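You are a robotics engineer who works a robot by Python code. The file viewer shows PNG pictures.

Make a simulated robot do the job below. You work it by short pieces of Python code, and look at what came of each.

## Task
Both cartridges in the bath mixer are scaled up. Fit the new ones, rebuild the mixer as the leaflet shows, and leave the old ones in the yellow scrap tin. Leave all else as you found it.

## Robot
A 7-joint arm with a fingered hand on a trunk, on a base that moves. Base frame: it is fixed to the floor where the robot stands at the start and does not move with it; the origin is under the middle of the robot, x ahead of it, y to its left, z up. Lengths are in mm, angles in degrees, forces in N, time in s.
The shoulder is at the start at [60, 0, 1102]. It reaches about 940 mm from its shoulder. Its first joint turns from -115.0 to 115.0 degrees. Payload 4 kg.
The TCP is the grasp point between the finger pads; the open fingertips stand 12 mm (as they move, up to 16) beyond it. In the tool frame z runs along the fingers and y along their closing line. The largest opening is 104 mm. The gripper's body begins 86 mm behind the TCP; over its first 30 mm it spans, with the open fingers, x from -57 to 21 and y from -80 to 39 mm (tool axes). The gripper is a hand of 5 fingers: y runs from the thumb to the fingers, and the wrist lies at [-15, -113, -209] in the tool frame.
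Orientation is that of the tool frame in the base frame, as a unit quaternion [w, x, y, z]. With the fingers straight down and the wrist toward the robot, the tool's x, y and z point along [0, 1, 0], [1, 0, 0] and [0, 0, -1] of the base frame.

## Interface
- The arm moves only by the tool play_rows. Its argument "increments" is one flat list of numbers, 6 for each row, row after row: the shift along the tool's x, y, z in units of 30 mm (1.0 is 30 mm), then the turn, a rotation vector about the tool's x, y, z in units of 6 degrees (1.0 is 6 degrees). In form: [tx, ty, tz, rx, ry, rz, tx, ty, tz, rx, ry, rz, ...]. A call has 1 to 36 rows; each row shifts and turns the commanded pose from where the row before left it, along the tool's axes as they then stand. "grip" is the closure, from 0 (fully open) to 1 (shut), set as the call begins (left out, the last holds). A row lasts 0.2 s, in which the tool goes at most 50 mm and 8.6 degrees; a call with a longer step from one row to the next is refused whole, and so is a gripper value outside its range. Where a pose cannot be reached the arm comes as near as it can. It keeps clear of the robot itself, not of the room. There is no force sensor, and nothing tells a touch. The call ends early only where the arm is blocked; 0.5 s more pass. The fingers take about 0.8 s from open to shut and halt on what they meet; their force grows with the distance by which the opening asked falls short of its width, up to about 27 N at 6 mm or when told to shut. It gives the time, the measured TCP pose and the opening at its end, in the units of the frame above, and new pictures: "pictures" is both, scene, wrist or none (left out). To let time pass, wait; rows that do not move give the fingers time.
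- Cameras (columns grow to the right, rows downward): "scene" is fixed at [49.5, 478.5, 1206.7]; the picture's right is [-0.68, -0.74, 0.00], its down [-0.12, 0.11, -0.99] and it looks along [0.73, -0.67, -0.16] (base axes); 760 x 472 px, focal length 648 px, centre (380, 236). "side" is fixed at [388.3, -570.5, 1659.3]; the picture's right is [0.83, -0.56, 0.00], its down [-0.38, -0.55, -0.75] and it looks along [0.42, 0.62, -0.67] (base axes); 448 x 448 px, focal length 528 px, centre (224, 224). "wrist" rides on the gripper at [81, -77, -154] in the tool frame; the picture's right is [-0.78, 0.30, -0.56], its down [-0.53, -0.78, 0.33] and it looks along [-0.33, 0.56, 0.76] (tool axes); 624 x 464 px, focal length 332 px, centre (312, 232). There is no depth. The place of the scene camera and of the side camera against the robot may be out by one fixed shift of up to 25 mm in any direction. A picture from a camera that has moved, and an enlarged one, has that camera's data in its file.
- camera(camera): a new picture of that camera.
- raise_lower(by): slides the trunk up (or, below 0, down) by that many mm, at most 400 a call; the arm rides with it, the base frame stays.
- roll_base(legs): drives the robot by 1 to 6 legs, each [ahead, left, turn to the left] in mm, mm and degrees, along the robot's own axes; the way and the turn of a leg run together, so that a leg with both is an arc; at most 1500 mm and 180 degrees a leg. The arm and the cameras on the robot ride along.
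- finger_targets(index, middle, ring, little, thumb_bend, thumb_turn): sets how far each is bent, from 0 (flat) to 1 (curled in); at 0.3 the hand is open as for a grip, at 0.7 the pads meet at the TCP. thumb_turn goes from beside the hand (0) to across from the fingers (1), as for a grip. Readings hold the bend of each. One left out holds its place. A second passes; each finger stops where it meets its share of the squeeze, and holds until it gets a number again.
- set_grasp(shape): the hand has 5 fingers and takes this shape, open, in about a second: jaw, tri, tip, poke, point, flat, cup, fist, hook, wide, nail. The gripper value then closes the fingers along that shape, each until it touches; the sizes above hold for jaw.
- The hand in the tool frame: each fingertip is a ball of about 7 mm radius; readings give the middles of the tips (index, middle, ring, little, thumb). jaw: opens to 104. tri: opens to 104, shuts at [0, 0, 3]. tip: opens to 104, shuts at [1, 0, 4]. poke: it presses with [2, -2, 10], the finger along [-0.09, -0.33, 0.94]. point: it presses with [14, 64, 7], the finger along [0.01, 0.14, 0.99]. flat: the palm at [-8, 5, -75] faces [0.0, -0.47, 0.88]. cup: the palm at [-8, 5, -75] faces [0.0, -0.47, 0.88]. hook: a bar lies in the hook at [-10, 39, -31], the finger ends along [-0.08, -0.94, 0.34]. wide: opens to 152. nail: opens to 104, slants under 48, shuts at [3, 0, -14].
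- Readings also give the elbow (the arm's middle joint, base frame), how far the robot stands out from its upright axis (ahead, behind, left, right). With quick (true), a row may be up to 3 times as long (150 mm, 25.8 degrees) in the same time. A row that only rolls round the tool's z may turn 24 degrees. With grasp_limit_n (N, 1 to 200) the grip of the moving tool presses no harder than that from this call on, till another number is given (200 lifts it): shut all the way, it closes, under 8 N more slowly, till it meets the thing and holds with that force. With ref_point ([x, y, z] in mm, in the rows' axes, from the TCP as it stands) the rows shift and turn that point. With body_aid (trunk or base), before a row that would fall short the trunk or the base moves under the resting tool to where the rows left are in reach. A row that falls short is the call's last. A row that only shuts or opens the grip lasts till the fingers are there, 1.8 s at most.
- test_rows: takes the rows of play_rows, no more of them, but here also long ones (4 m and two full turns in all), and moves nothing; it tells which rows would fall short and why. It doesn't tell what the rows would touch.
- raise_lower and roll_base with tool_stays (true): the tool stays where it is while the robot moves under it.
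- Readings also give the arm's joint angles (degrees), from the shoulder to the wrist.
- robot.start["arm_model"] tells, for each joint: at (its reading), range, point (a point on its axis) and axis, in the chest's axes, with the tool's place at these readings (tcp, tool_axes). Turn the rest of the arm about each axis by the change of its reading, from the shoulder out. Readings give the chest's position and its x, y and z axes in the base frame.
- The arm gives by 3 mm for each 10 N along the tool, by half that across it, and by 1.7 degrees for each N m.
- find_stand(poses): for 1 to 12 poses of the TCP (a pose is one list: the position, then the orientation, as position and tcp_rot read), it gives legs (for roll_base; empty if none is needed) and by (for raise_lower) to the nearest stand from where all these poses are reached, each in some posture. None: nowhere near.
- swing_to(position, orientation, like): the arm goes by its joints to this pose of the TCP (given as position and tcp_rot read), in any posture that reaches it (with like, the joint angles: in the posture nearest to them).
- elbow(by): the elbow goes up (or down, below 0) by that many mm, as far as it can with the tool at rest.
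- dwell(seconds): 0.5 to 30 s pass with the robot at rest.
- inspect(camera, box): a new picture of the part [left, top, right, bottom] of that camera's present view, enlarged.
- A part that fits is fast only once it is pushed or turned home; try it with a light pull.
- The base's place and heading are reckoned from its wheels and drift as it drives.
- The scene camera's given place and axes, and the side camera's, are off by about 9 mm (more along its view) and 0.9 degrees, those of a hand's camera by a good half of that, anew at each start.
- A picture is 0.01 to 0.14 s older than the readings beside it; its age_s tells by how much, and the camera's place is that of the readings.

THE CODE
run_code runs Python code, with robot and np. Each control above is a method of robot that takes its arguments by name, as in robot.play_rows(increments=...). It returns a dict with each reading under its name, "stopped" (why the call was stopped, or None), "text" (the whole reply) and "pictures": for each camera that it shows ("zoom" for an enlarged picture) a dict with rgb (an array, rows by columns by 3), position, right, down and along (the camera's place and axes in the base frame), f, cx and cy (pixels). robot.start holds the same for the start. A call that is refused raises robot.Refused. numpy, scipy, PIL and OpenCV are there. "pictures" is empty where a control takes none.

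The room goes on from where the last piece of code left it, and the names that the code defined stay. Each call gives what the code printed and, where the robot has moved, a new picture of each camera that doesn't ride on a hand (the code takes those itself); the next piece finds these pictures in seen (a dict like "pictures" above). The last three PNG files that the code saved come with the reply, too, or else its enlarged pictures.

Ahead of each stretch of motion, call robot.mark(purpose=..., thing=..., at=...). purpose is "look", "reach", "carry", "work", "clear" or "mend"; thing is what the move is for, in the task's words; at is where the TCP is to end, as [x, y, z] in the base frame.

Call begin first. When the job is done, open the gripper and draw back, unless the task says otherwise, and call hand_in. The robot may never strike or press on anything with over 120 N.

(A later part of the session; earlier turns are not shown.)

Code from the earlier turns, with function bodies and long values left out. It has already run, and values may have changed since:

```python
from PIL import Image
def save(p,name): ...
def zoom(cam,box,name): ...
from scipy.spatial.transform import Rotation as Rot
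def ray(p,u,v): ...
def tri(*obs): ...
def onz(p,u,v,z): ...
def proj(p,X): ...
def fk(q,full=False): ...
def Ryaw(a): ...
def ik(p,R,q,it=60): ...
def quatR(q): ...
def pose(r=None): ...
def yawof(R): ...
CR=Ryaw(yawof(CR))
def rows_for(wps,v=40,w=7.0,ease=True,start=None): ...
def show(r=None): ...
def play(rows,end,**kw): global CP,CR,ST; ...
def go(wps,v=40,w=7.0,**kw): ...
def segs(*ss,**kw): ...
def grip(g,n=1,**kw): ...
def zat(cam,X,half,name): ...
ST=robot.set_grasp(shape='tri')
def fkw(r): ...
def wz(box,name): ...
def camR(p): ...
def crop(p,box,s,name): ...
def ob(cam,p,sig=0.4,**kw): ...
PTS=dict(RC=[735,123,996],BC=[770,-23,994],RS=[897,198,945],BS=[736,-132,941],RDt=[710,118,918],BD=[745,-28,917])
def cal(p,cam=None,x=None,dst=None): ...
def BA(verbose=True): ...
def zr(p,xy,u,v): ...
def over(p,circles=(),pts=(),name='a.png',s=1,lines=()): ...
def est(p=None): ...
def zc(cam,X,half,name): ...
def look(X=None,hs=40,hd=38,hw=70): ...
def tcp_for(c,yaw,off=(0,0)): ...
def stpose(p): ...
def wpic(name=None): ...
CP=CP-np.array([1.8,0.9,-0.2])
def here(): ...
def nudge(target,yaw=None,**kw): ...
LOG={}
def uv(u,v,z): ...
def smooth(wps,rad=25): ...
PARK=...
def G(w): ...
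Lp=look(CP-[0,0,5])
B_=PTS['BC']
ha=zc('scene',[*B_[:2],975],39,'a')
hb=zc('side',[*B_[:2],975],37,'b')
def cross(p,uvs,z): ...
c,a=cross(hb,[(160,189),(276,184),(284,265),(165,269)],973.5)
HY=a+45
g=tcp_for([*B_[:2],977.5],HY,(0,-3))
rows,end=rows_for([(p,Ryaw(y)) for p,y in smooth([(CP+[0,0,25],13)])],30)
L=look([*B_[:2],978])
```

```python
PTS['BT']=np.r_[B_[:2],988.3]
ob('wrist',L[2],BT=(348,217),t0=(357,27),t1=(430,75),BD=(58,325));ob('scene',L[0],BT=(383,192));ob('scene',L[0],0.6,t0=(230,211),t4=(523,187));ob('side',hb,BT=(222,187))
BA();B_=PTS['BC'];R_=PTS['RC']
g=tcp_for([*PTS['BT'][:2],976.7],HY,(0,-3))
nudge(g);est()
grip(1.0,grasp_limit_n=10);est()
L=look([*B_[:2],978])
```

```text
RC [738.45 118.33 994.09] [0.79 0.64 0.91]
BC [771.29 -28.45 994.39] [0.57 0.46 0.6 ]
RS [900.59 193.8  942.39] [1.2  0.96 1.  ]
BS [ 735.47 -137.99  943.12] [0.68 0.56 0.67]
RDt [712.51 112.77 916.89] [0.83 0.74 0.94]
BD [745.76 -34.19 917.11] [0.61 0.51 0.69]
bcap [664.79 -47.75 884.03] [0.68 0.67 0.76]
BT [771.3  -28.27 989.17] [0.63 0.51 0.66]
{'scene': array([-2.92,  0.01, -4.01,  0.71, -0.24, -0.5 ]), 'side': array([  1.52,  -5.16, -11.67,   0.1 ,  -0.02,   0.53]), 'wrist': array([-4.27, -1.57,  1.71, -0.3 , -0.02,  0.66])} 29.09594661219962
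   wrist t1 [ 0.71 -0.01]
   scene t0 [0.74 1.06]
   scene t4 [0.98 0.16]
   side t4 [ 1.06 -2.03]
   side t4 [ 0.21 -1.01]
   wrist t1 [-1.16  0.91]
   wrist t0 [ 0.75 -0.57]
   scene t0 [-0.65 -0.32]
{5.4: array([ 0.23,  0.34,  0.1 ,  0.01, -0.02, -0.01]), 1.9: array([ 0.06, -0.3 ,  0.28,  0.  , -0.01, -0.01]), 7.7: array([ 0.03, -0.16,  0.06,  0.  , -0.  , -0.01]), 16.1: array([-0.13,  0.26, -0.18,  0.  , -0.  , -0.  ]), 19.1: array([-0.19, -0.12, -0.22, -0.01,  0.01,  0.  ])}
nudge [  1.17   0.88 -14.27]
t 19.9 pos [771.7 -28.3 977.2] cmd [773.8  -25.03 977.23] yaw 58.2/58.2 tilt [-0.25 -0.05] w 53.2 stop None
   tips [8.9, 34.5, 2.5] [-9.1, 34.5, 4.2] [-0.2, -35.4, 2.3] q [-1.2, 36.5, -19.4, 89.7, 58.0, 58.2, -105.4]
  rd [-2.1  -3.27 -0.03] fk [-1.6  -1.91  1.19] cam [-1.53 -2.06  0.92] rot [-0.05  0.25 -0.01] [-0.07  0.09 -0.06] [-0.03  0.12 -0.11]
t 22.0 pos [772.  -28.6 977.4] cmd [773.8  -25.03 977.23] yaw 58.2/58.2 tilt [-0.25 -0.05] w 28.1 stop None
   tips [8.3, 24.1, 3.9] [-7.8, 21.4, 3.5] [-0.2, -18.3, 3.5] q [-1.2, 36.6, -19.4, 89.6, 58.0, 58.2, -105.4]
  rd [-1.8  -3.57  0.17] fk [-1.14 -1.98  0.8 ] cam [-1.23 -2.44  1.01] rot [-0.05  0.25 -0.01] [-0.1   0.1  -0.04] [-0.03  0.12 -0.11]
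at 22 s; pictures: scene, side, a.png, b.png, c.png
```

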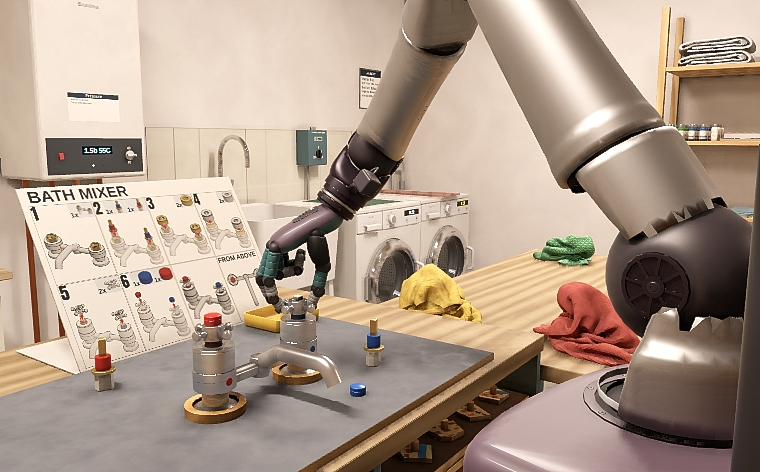

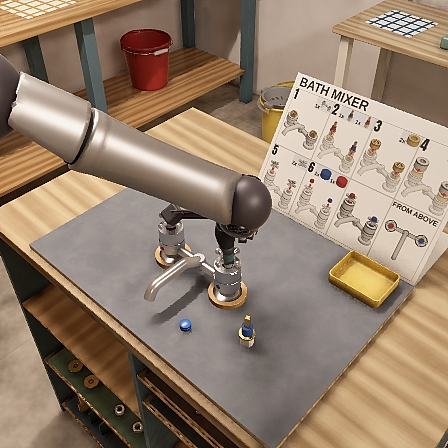

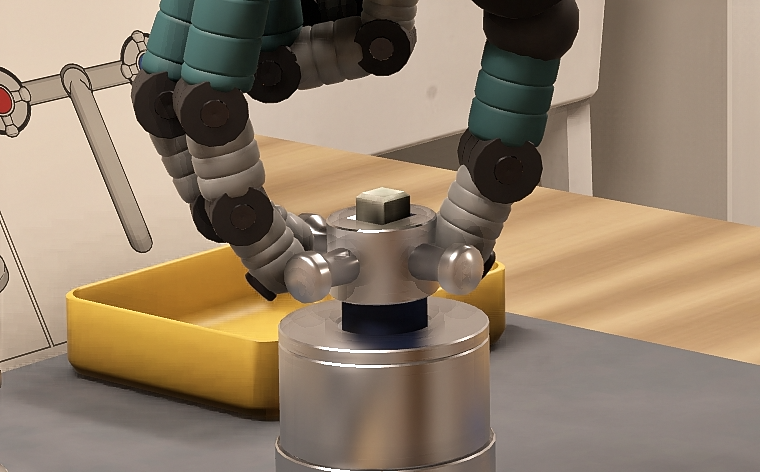

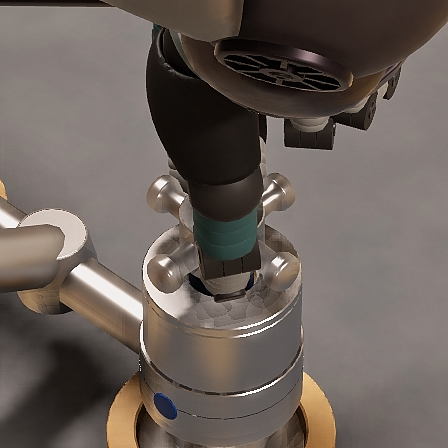

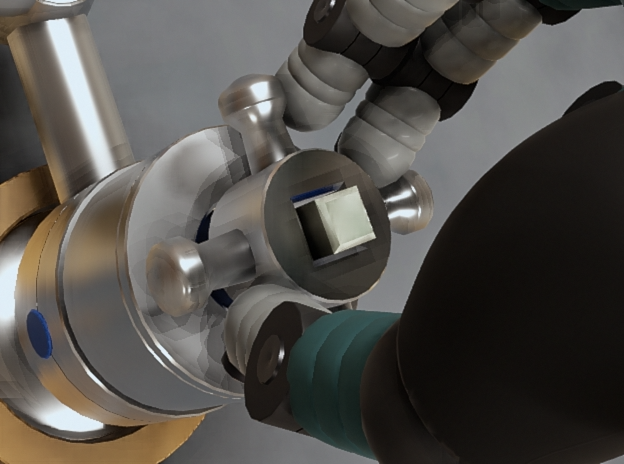

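```python
LOG['bh_grip']=(here(),CP.copy(),L)
robot.mark(purpose='work',thing='blue side handle',at=list(CP+[0,0,38]))
go([(CP+[0,0,38],CR)],v=10);est()
L=look([*B_[:2],998]);LOG['bh_up']=(here(),CP.copy(),L)
```

```text
t 23.5 pos [ 771.9  -26.6 1016.8] cmd [ 773.8   -25.03 1015.23] yaw 58.1/58.2 tilt [-0.17 -0.19] w 29.1 stop None
   tips [8.1, 22.5, 3.8] [-7.8, 21.4, 3.5] [-1.6, -19.1, 1.8] q [-1.9, 33.1, -20.3, 87.9, 54.8, 61.3, -100.6]
  rd [-1.9  -1.57  1.57] fk [-1.78 -1.33  1.4 ] cam [-0.31 -0.61  2.45] rot [-0.19  0.17 -0.15] [-0.1   0.13 -0.11] [-0.05  0.1  -0.01]
at 23 s; pictures: scene, side, a.png, b.png, c.png
```

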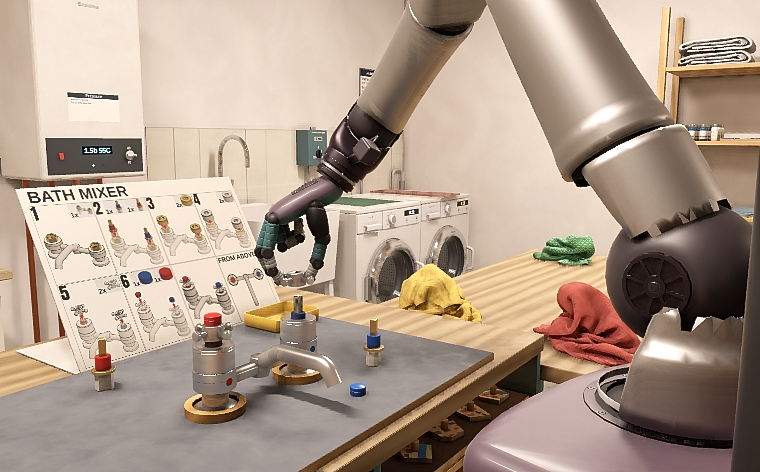

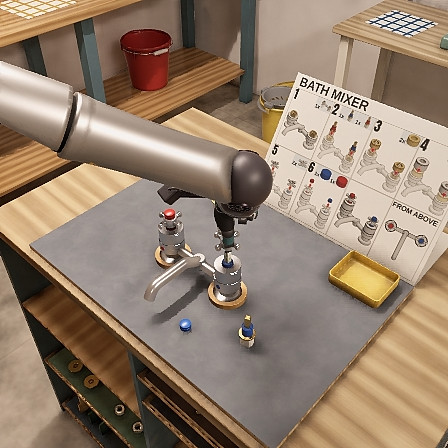

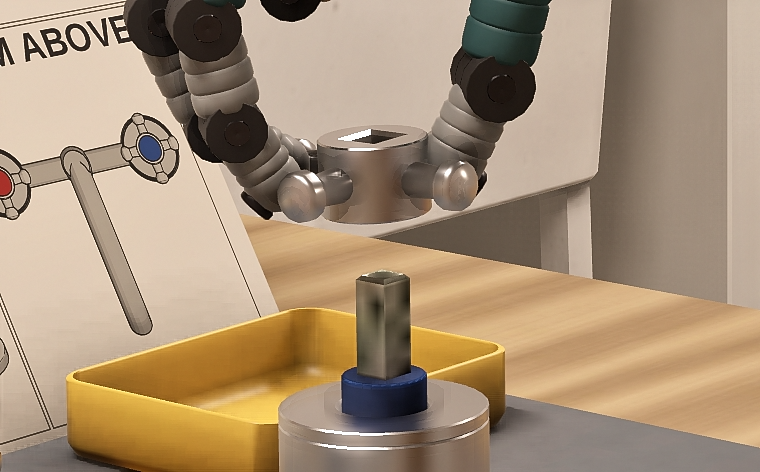

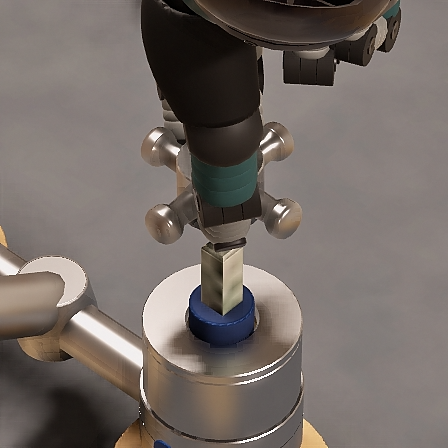

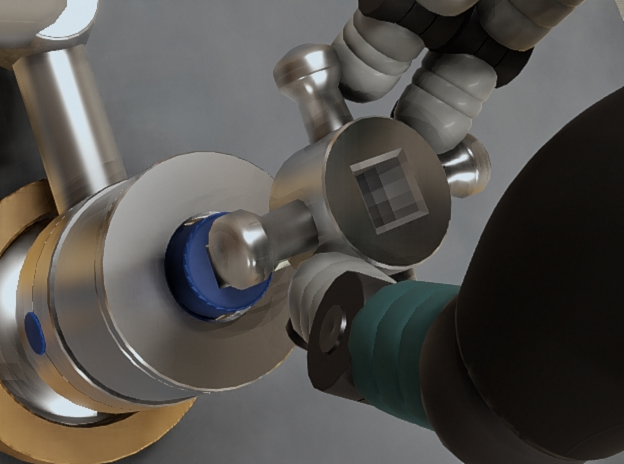

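```python
def carry_put(T,yaw,zc_,v=40,slow=10,rad=35,**kw):
    """over at height zc_, down to T; the last mm slowly"""
    T=np.array(T,float);w=[]
    if zc_>CP[2]+1:w.append((np.r_[CP[:2],zc_],yawof(CR)))
    w+= [(np.r_[T[:2],zc_],yaw),(T+[0,0,slow],yaw)]
    return segs((smooth(w,rad),v,8),([(T,yaw)],5),**kw)
BIAS=np.array([-1.3,-0.8,0.9])
T=PARK['bhandle']+[0,0,13.0]-BIAS
robot.mark(purpose='carry',thing='blue side handle',at=list(T))
carry_put(T,HY,CP[2]);est()
L=look(CP-[0,0,5]);LOG['bh_put']=(here(),CP.copy(),L)
```

```text
t 26.0 pos [ 654.  -121.2  886.7] cmd [ 655.01 -120.43  884.8 ] yaw 58.3/58.2 tilt [-0.14 -0.08] w 28.1 stop None
   tips [8.1, 22.5, 3.8] [-7.8, 21.4, 3.5] [-0.2, -19.3, 3.3] q [12.3, 38.5, -20.9, 108.2, 65.6, 56.9, -135.8]
  rd [-1.01 -0.77  1.9 ] fk [-1.1  -0.24  1.99] cam [-1.18 -0.68  0.58] rot [-0.08  0.14  0.1 ] [-0.07  0.02 -0.14] [-0.08  0.1  -0.11]
at 26 s; pictures: scene, side, a.png, b.png, c.png
```

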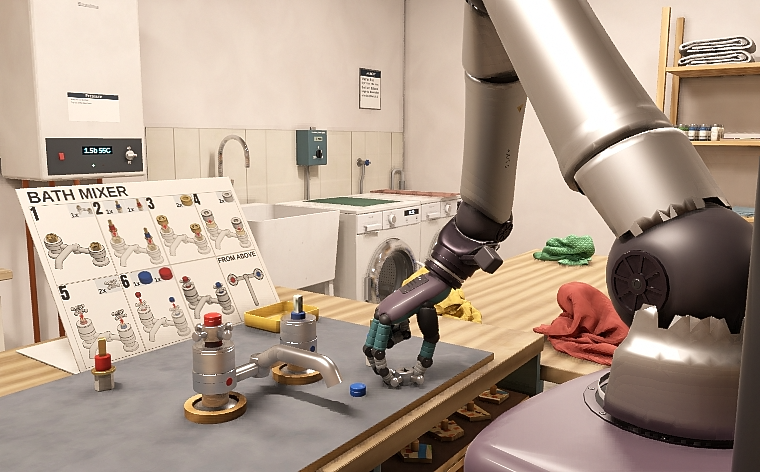

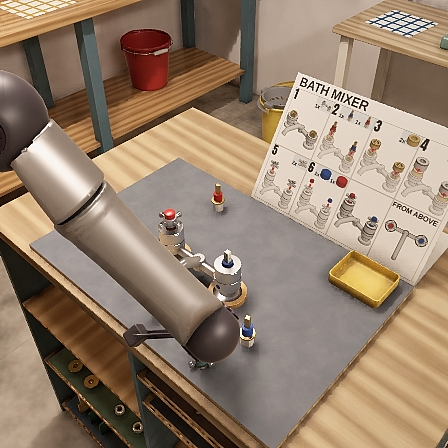

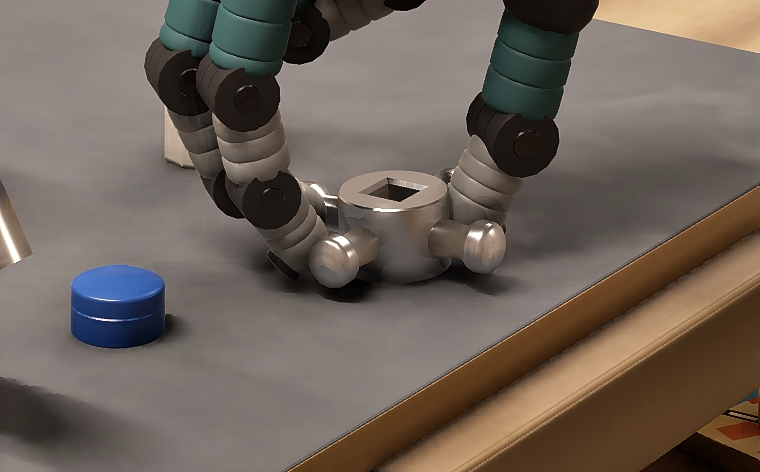

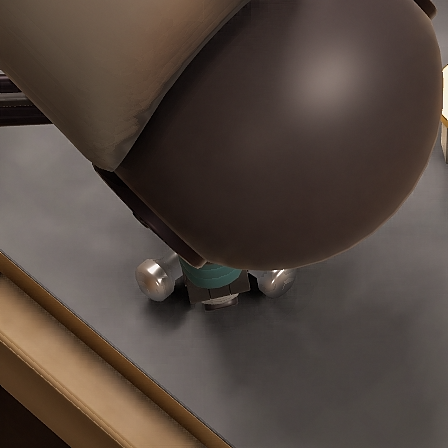

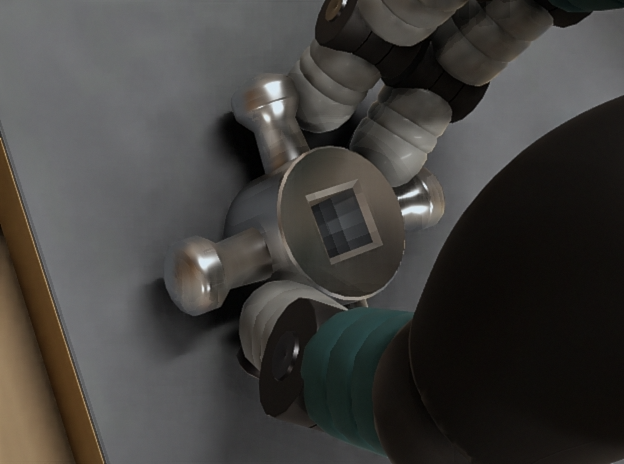

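```python
robot.mark(purpose='clear',thing='blue side handle',at=list(CP+[0,0,30]))
grip(G(48))
LOG['bh_free']=(here(),CP.copy(),look(CP-[0,0,5]))
BX=PTS['BT'][:2].copy()
g=tcp_for([*BX,946],15,(0,0.5))
robot.mark(purpose='reach',thing='blue side shroud',at=list(g))
segs(([(CP+[0,0,25],CR)],30))
segs((smooth([(np.r_[CP[:2],1010],HY-10),(np.r_[g[:2],1012]-BIAS,15),(g-BIAS+[0,0,15],15)],45),42,8),([(g-BIAS,15)],10),grip=G(70));est()
L=look([*BX,950],hw=85)
```

```text
t 27.5 pos [ 654.2 -121.1  886.5] cmd [ 655.01 -120.43  884.8 ] yaw 58.3/58.2 tilt [-0.14 -0.08] w 48.9 stop None
   tips [7.1, 31.1, 4.2] [-8.4, 31.1, 3.9] [-0.3, -31.8, 3.0] q [12.3, 38.6, -20.9, 108.2, 65.5, 56.9, -135.8]
t 28.3 pos [ 653.9 -120.9  908.6] cmd [ 655.01 -120.43  909.8 ] yaw 58.3/58.2 tilt [-0.14 -0.08] w 48.9 stop None
   tips [7.1, 31.1, 4.2] [-8.4, 31.1, 3.9] [-0.3, -31.8, 3.0] q [11.6, 35.4, -21.8, 108.0, 62.8, 58.5, -132.4]
t 31.0 pos [770.8 -28.1 945.5] cmd [772.12 -27.6  945.1 ] yaw 15.1/15.0 tilt [-0.23 -0.11] w 69.5 stop None
   tips [9.0, 42.1, 4.2] [-8.2, 41.9, 3.7] [-0.9, -42.2, 2.8] q [-10.7, 31.6, -21.5, 105.5, 71.6, 23.9, -82.0]
  rd [-1.32 -0.5   0.4 ] fk [-1.04  0.26  0.67] cam [-2.41 -0.19  0.37] rot [-0.11  0.23  0.11] [-0.05  0.17  0.17] [0.02 0.12 0.04]
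at 31 s; pictures: scene, side, a.png, b.png, c.png
```

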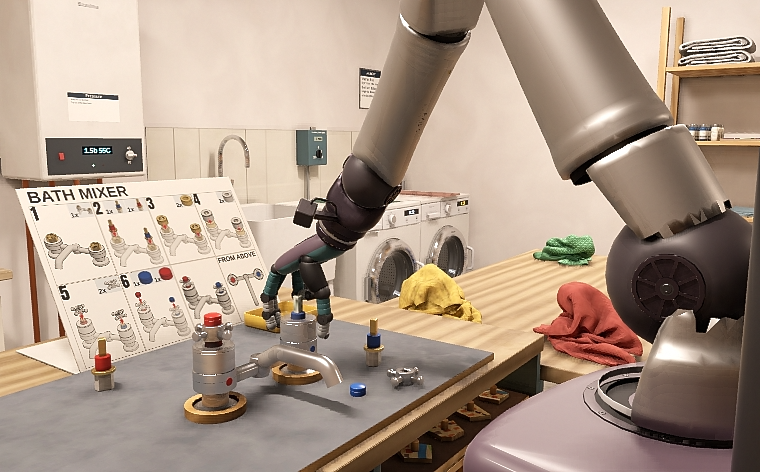

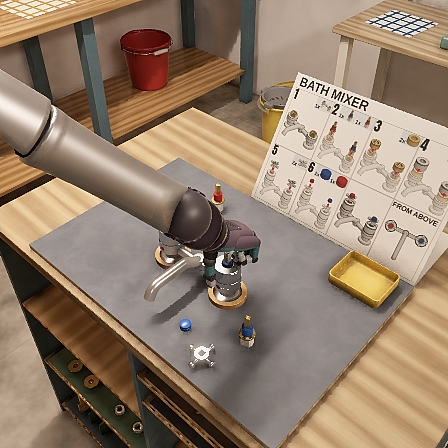

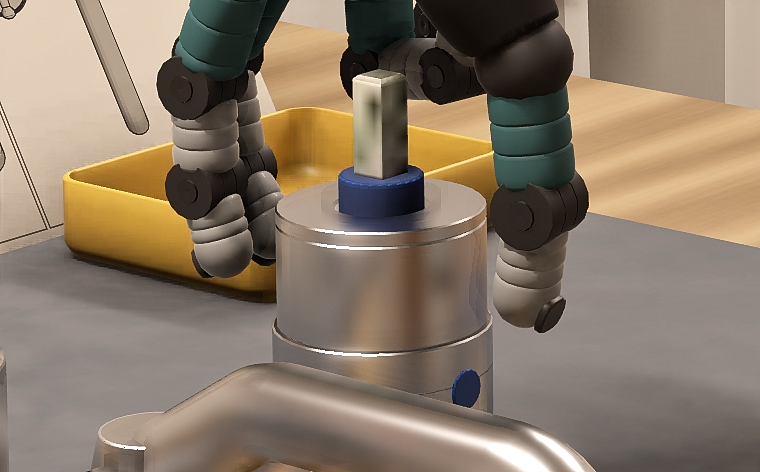

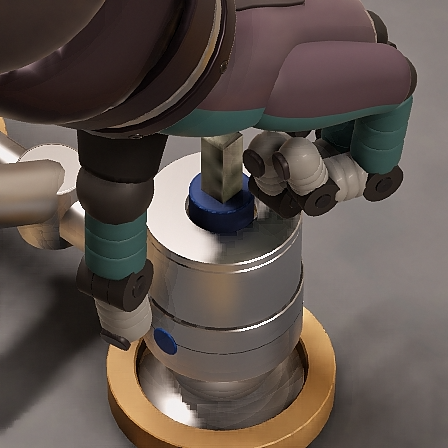

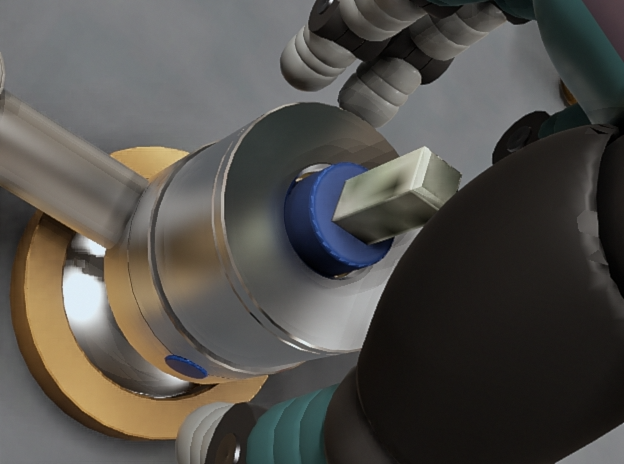

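```python
grip(1.0,grasp_limit_n=10);est()
LOG['bs_grip']=(here(),CP.copy(),look([*BX,950],hw=85))
robot.mark(purpose='work',thing='blue side shroud',at=list(CP+[0,0,72]))
go([(CP+[0,0,10],CR)],v=5);est()
L=look([*BX,945],hw=85)
```

```text
t 33.0 pos [770.9 -27.9 945.6] cmd [772.12 -27.6  945.1 ] yaw 15.1/15.0 tilt [-0.23 -0.11] w 41.6 stop None
   tips [8.0, 28.2, 3.9] [-9.5, 27.8, 3.9] [-0.2, -30.0, 3.3] q [-10.7, 31.6, -21.5, 105.5, 71.6, 23.9, -82.0]
  rd [-1.22 -0.3   0.5 ] fk [-1.13  0.25  0.72] cam [-2.33 -0.09  0.44] rot [-0.11  0.23  0.11] [-0.05  0.16  0.17] [0.01 0.09 0.05]
t 34.0 pos [771.4 -28.  954.6] cmd [772.12 -27.6  955.1 ] yaw 15.1/15.0 tilt [-0.23 -0.11] w 41.7 stop None
   tips [8.0, 28.2, 3.9] [-9.5, 27.8, 3.9] [-0.2, -30.0, 3.3] q [-11.7, 30.7, -22.8, 105.1, 69.1, 24.7, -79.2]
  rd [-0.72 -0.4  -0.5 ] fk [-0.14 -0.33  0.33] cam [-0.76 -0.49 -0.93] rot [-0.11  0.23  0.11] [-0.11  0.08  0.09] [-0.09  0.08  0.08]
at 34 s; pictures: scene, side, a.png, b.png, c.png
```

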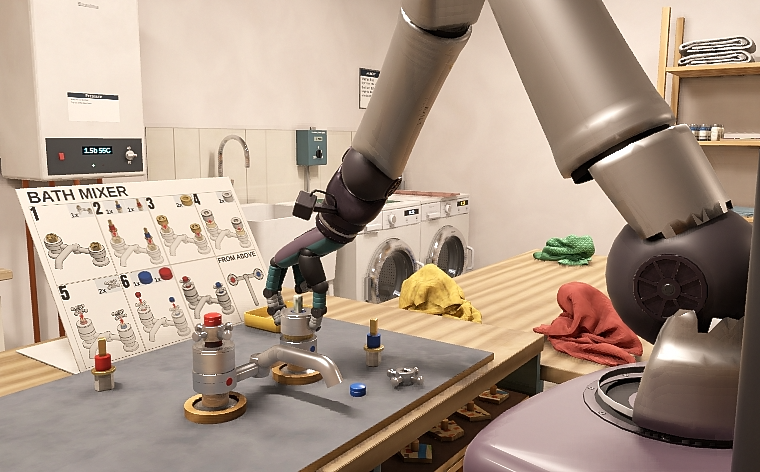

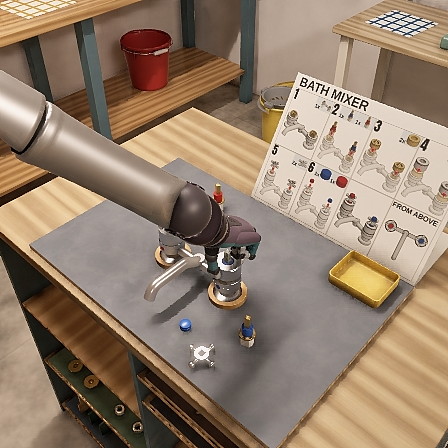

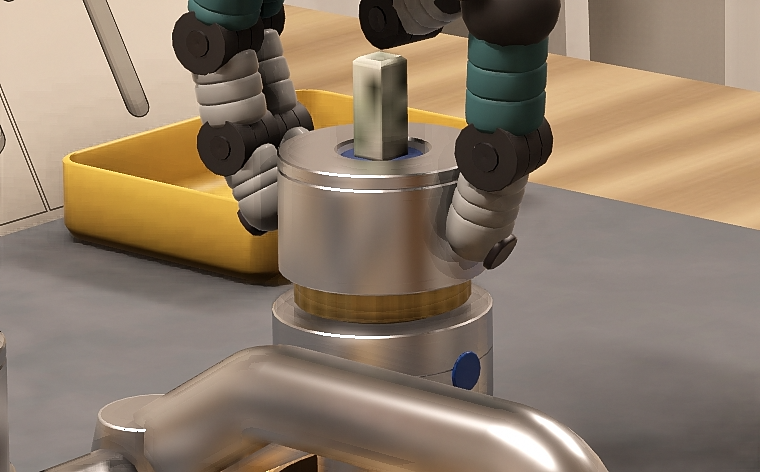

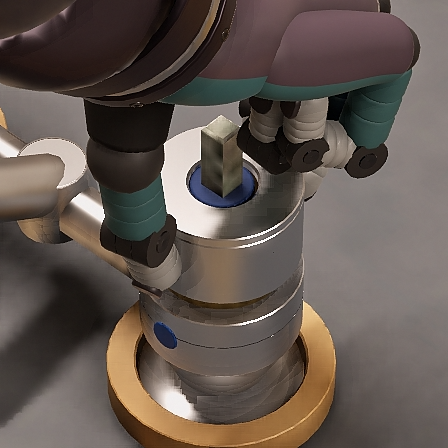

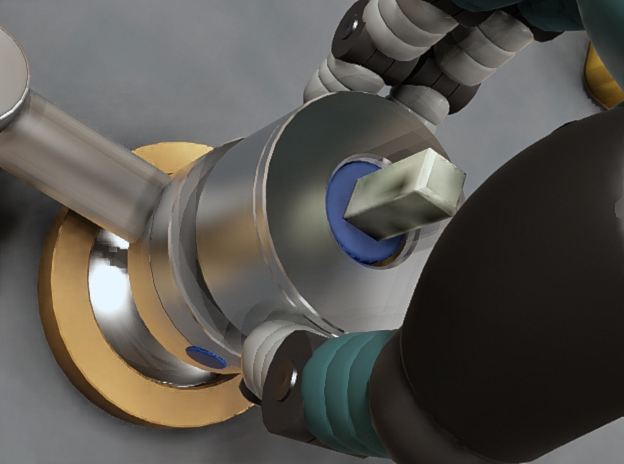

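```python
T=PARK['bshroud']+[0,0,18.0]-BIAS
robot.mark(purpose='carry',thing='blue side shroud',at=list(T))
segs(([(np.r_[CP[:2],1012],15)],20),([(np.r_[CP[:2],1018],15)],15))
LOG['bs_up']=(here(),CP.copy(),look([*BX,998],hw=85))
carry_put(T,15,1022);est()
LOG['bs_put']=(here(),CP.copy(),look(CP-[0,0,5],hw=85))
na=zc('scene',[*BX,950],39,'a');nb=zc('side',[*BX,950],37,'b')
```

```text
t 35.5 pos [ 771.4  -27.3 1017.5] cmd [ 772.12  -27.6  1018.  ] yaw 15.1/15.0 tilt [-0.23 -0.11] w 42.0 stop None
   tips [7.6, 26.3, 4.1] [-9.5, 27.8, 3.9] [-0.2, -30.0, 3.3] q [-18.0, 24.8, -30.6, 102.2, 54.6, 31.2, -63.4]
t 37.8 pos [ 844.5 -121.6  889.3] cmd [ 844.28 -118.83  889.8 ] yaw 15.1/15.0 tilt [-0.23 -0.11] w 41.8 stop None
   tips [7.6, 26.3, 4.1] [-9.5, 27.8, 3.9] [-0.2, -30.0, 3.3] q [2.8, 48.4, -19.3, 86.7, 73.0, 31.4, -87.1]
  rd [ 0.22 -2.77 -0.5 ] fk [-2.08 -2.29 -0.49] cam [-1.46 -3.46  0.02] rot [-0.11  0.23  0.11] [-0.01  0.13  0.14] [-0.05  0.2   0.08]
at 38 s; pictures: scene, side, c.png, a.png, b.png
```

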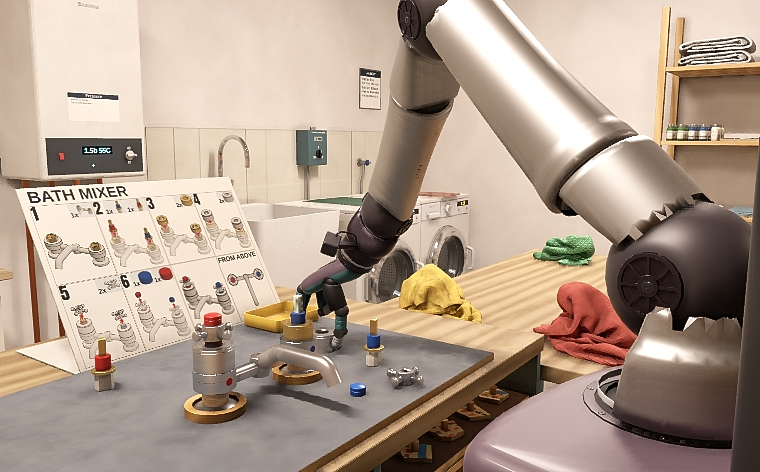

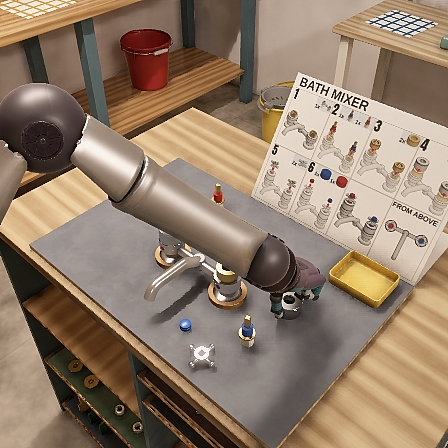

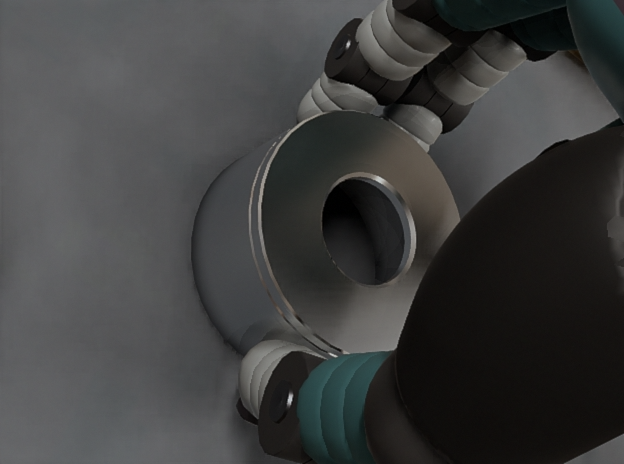

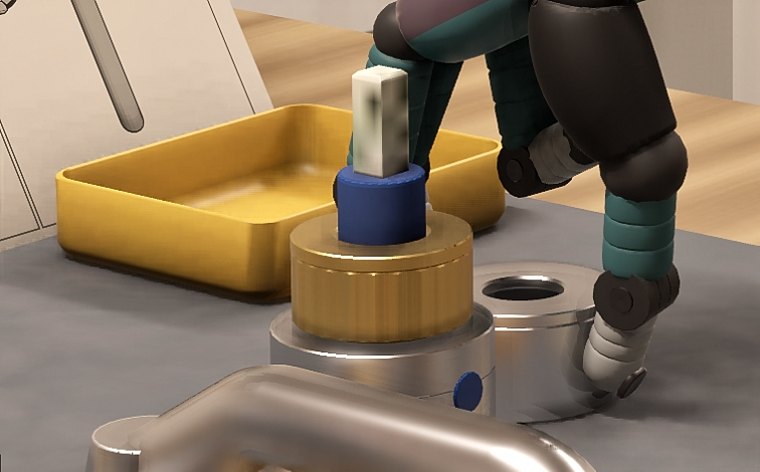

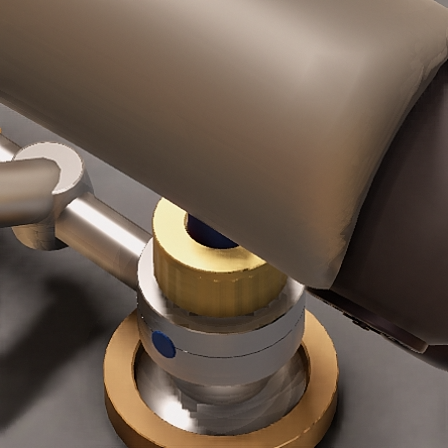

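```python
print([zr(na,BX,*uv_) for uv_ in[(291,243),(473,236),(292,318),(473,312),(271,330),(495,323),(337,178),(425,175)]])
over(na,[(*BX,949.3,21),(*BX,928.5,21),(*BX,927.5,26),(*BX,964,10)],name='a.png')
def test(wps,v=45,w=24):
    wps=[(a,Ryaw(b)) for a,b in wps];rows,end=rows_for(wps,v,w,ease=False)
    r=robot.test_rows(increments=[float(x) for row in rows for x in row]);print(len(rows),r['text'])
for y0,y1 in[(-60,120),(-90,150),(-120,180)]:
    test([(np.r_[CP[:2],1010],15),(np.r_[BX,1010],y0),(np.r_[BX,943],y0)]+[(np.r_[BX,943],y) for y in np.linspace(y0,y1,5)[1:]],v=100)
ch=np.array(ST['chest position'])
for X in(BX,R_[:2]):
  q=np.array([-10.7, 31.6, -21.5, 105.5, 71.6, 23.9, -82.0]);P=np.r_[X,943]-ch;q,e=ik(P,Ryaw(15),q)
  for sg in(-1,1):
    qq=q.copy()
    for a in range(0,181,10):
        qq,e=ik(P,Ryaw(15+sg*a),qq)
        if a%30==0:print(15+sg*a,qq.round(0),round(e,1))
```

```text
[(np.float64(948.5), 20.4), (np.float64(949.0), -21.4), (np.float64(930.6), 20.4), (np.float64(930.7), -21.2), (np.float64(927.9), 25.3), (np.float64(928.0), -26.3), (np.float64(963.5), 9.7), (np.float64(963.7), -10.4)]
13 every row is in reach
fingertips at the last pose, as now bent (base frame): [[750.0, -11.0, 940.0], [764.0, -1.0, 940.0], [794.0, -21.0, 1010.0], [805.0, -17.0, 1015.0], [785.0, -56.0, 941.0]]
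17 every row is in reach
fingertips at the last pose, as now bent (base frame): [[743.0, -24.0, 940.0], [750.0, -8.0, 940.0], [786.0, -10.0, 1010.0], [794.0, -1.0, 1015.0], [796.0, -45.0, 941.0]]
20 every row is in reach
fingertips at the last pose, as now bent (base frame): [[743.0, -38.0, 940.0], [742.0, -21.0, 940.0], [774.0, -5.0, 1010.0], [776.0, 7.0, 1015.0], [800.0, -30.0, 941.0]]
15 [-10.  32. -21. 105.  72.  24. -83.] 0.0
-15 [-37.  38. -46. 108.  61.  15. -35.] 0.0
-45 [-58.  62. -74. 102.  54.  35.  15.] 0.1
-75 [-57.  76. -85.  90.  48.  60.  52.] 0.1
-105 [-50.  82. -88.  76.  45.  84.  81.] 0.0
-135 [-39.  83. -88.  61.  48. 105. 108.] 0.0
-165 [-25.  71. -57.  51.  34. 111. 147.] 0.1
15 [-10.  32. -21. 105.  72.  24. -83.] 0.0
45 [  -1.   37.  -17.   96.   64.   45. -103.] 0.0
75 [   3.   44.  -14.   83.   53.   66. -117.] 0.0
105 [   5.   51.  -11.   68.   41.   84. -131.] 0.0
135 [   3.   58.   -9.   55.   28.   99. -148.] 0.0
165 [  -2.   62.   -8.   48.   14.  107. -170.] 0.0
195 [  17.   70.   54.   51.  -45.  115. -171.] 0.0
15 [-35.  30. -25. 110.  66.  12. -60.] 0.0
-15 [-70.  49. -65. 108.  56.  22.  -5.] 0.2
-45 [-77.  70. -82.  99.  50.  47.  37.] 0.1
-75 [-72.  80. -87.  85.  45.  72.  68.] 0.0
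-105 [-63.  82. -88.  71.  45.  95.  95.] 0.0
-135 [-52.  83. -87.  59.  51. 113. 122.] 0.0
-165 [-38.  68. -52.  53.  37. 112. 162.] 0.0
15 [-35.  30. -25. 110.  66.  12. -60.] 0.0
45 [-15.  31. -10. 105.  66.  29. -92.] 0.0
75 [  -9.   37.   -7.   93.   55.   51. -108.] 0.0
105 [  -7.   45.   -5.   79.   42.   71. -121.] 0.0
135 [  -8.   52.   -2.   66.   30.   88. -136.] 0.0
165 [ -12.   58.   -0.   55.   16.  101. -155.] 0.0
195 [ -11.   60.   16.   53.   -9.  106. -171.] 0.1
at 38 s; pictures: scene, side, a.png
```

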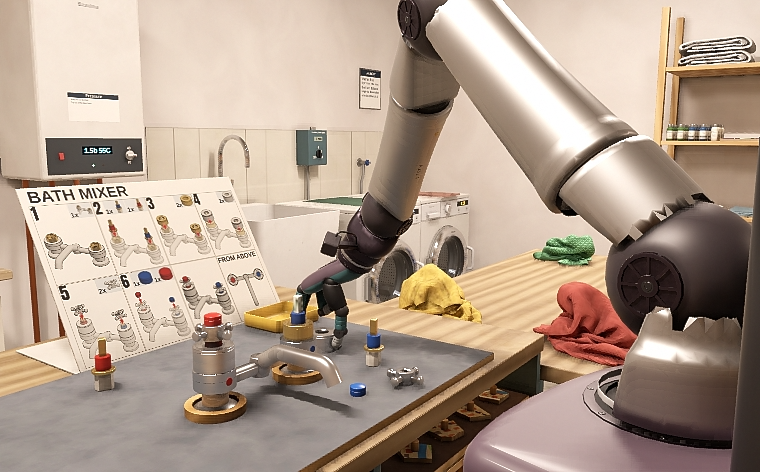

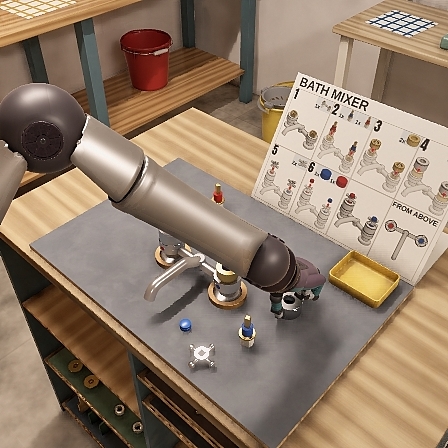

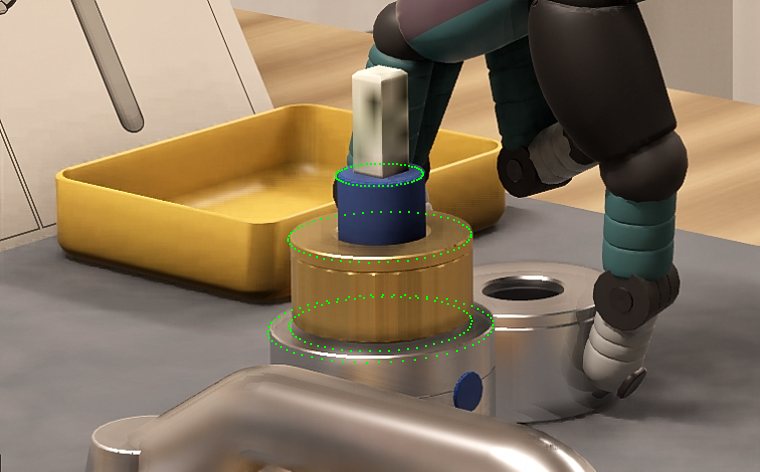

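```python
robot.mark(purpose='clear',thing='blue side shroud',at=list(CP+[0,0,40]))
grip(G(64))
LOG['bs_free']=(here(),CP.copy(),look(CP-[0,0,5],hw=85))
g=np.r_[BX,944.0]
robot.mark(purpose='reach',thing='blue side nut',at=list(g))
segs((smooth([(CP+[0,0,35],15),(np.r_[CP[:2],1012],0),(np.r_[g[:2],1014]-BIAS,-50),(g-BIAS+[0,0,25],-65)],45),42,8.4),([(g-BIAS,-65)],12),grip=G(61));est()
L=look([*BX,950],hw=85)
```

```text
t 39.3 pos [ 844.8 -121.2  889.3] cmd [ 844.28 -118.83  889.8 ] yaw 15.1/15.0 tilt [-0.23 -0.11] w 64.3 stop None
   tips [9.2, 39.3, 4.1] [-8.8, 38.6, 4.2] [-1.1, -39.8, 2.9] q [2.8, 48.5, -19.3, 86.6, 72.9, 31.4, -87.0]
t 42.9 pos [773.  -30.4 942.8] cmd [772.6  -27.47 943.1 ] yaw -65.2/-65.0 tilt [0.11 0.02] w 60.7 stop None
   tips [9.3, 38.0, 4.2] [-9.1, 38.4, 4.2] [0.2, -38.9, 3.3] q [-57.8, 69.1, -78.7, 94.9, 44.2, 48.0, 44.4]
  rd [ 0.4  -2.93 -0.3 ] fk [-1.14 -1.98 -0.2 ] cam [-2.47 -0.82 -0.  ] rot [ 0.02 -0.11 -0.18] [-0.08 -0.08 -0.01] [ 0.01 -0.   -0.1 ]
at 43 s; pictures: scene, side, a.png, b.png, c.png
```

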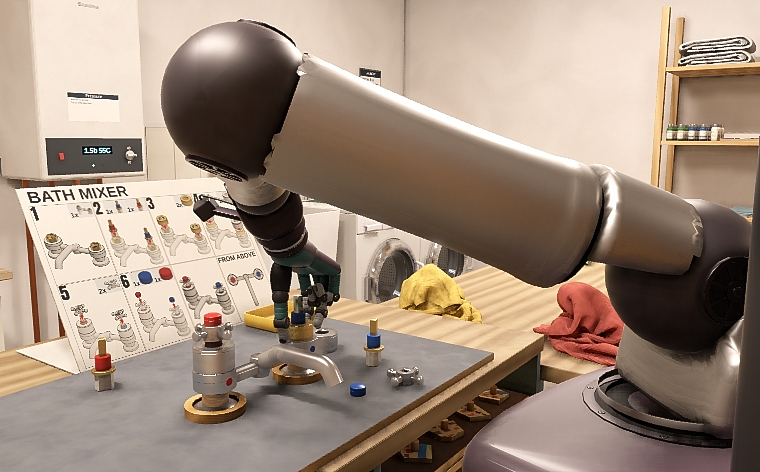

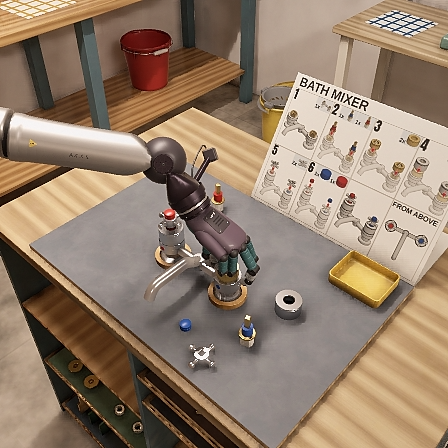

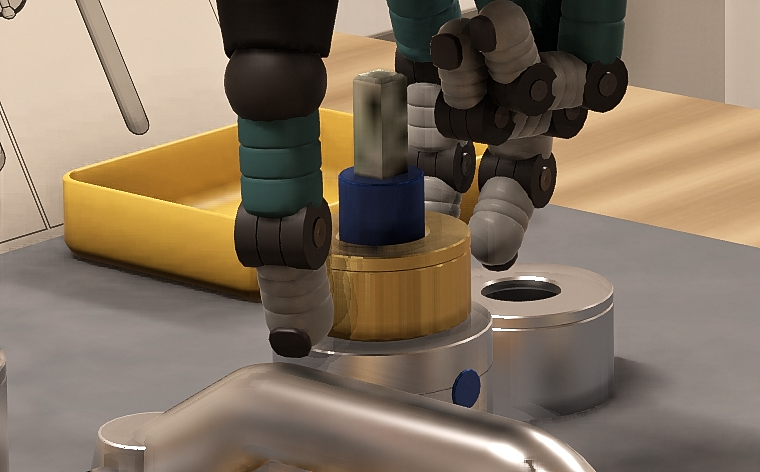

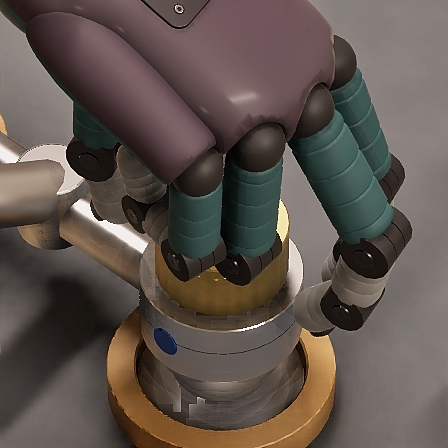

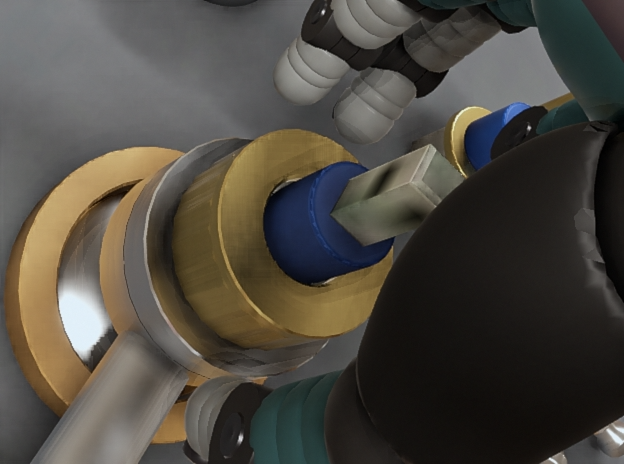

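```python
def rollrows(deg,w=12,lead=0,first=None):
    n=int(np.ceil(abs(deg)/w+1));wt=np.ones(n);wt[0]=wt[-1]=.5
    if first:wt=np.r_[first,wt[1:]]
    a=wt/wt.sum()*deg
    return [np.array([0,0,-lead*x/360/30,0,0,-x/6]) for x in a]
def roll(deg,w=12,lead=0,pre=0,first=None,**kw):
    rows=[np.zeros(6)]*pre+rollrows(deg,w,lead,first)
    return play(rows,(CP+[0,0,lead*deg/360],Rot.from_euler('z',deg,degrees=True).as_matrix()@CR),**kw)
grip(1.0,grasp_limit_n=24);est()
n0=look([*BX,945],hw=85)
robot.mark(purpose='work',thing='blue side nut',at=list(CP))
roll(190,12,first=[.25,.5,.75]);est()
L=look([*BX,945],hw=85)
```

```text
t 44.6 pos [772.9 -30.1 942.5] cmd [772.6  -27.47 943.1 ] yaw -65.0/-65.0 tilt [0. 0.] w 33.5 stop None
   tips [8.9, 22.9, 4.3] [-9.3, 23.7, 3.6] [0.1, -25.9, 3.0] q [-57.8, 69.1, -78.7, 94.9, 44.3, 48.0, 44.4]
  rd [ 0.3  -2.63 -0.6 ] fk [-0.98 -1.7  -0.38] cam [-2.44 -0.55 -0.29] rot [ 0.    0.   -0.04] [ 0.   -0.13 -0.03] [ 0.    0.02 -0.06]
t 48.9 pos [771.4 -29.1 944.4] cmd [772.6  -27.47 943.1 ] yaw 125.2/125.0 tilt [0. 0.] w 29.0 stop None
   tips [8.9, 22.2, 4.3] [-10.1, 22.4, 4.2] [-1.3, -25.5, 2.1] q [13.9, 55.9, 11.2, 59.3, 18.0, 90.7, -134.5]
  rd [-1.2  -1.63  1.3 ] fk [-2.26 -2.43  0.99] cam [-0.25 -0.78  0.17] rot [0.   0.   0.17] [0.02 0.12 0.1 ] [-0.    0.08  0.17]
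at 49 s; pictures: scene, side, a.png, b.png, c.png
```

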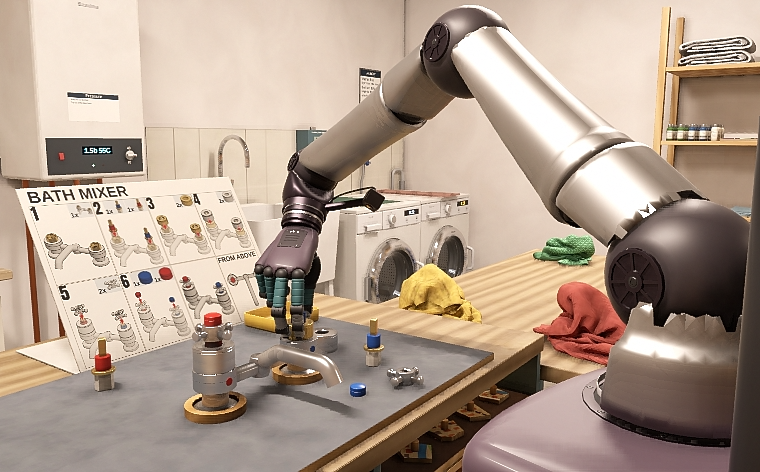

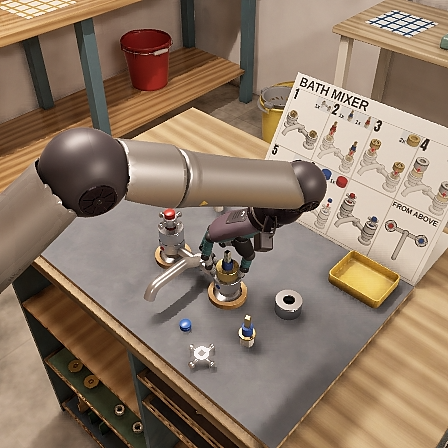

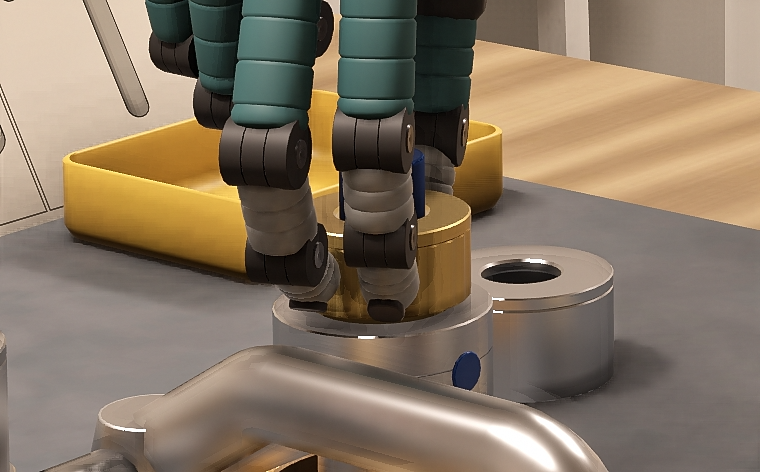

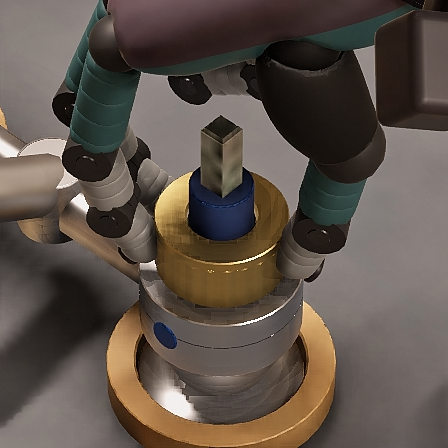

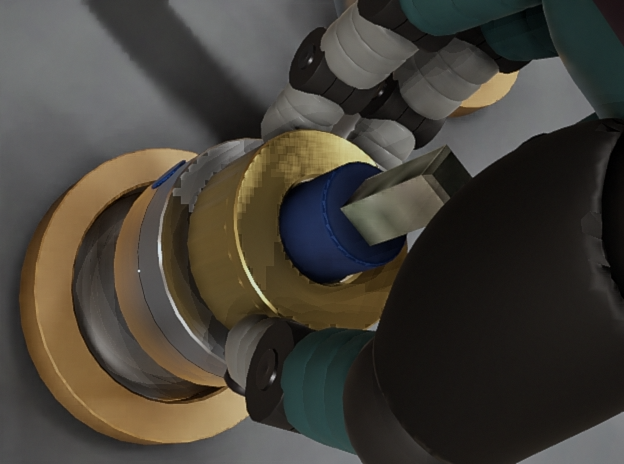

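```python
def sbs(ps,box,s,name):
    ims=[Image.fromarray(np.asarray(p['rgb']).astype('uint8')).crop(box) for p in ps]
    W,H=ims[0].width*s,ims[0].height*s;o=Image.new('RGB',(W*len(ims),H))
    for i,im in enumerate(ims):o.paste(im.resize((W,H),Image.BICUBIC),(i*W,0))
    o.save(name)
n1=L
print(n0[0]['cx'],n0[0]['cy'],n1[0]['cx'],n1[0]['cy'])
sbs([n0[0],n1[0]],(400,180,510,350),4,'a.png')
sbs([n0[2],n1[2]],(120,100,420,380),2,'b.png')
```

```text
863.8 -295.0 863.8 -295.0
at 49 s; pictures: a.png, b.png
```

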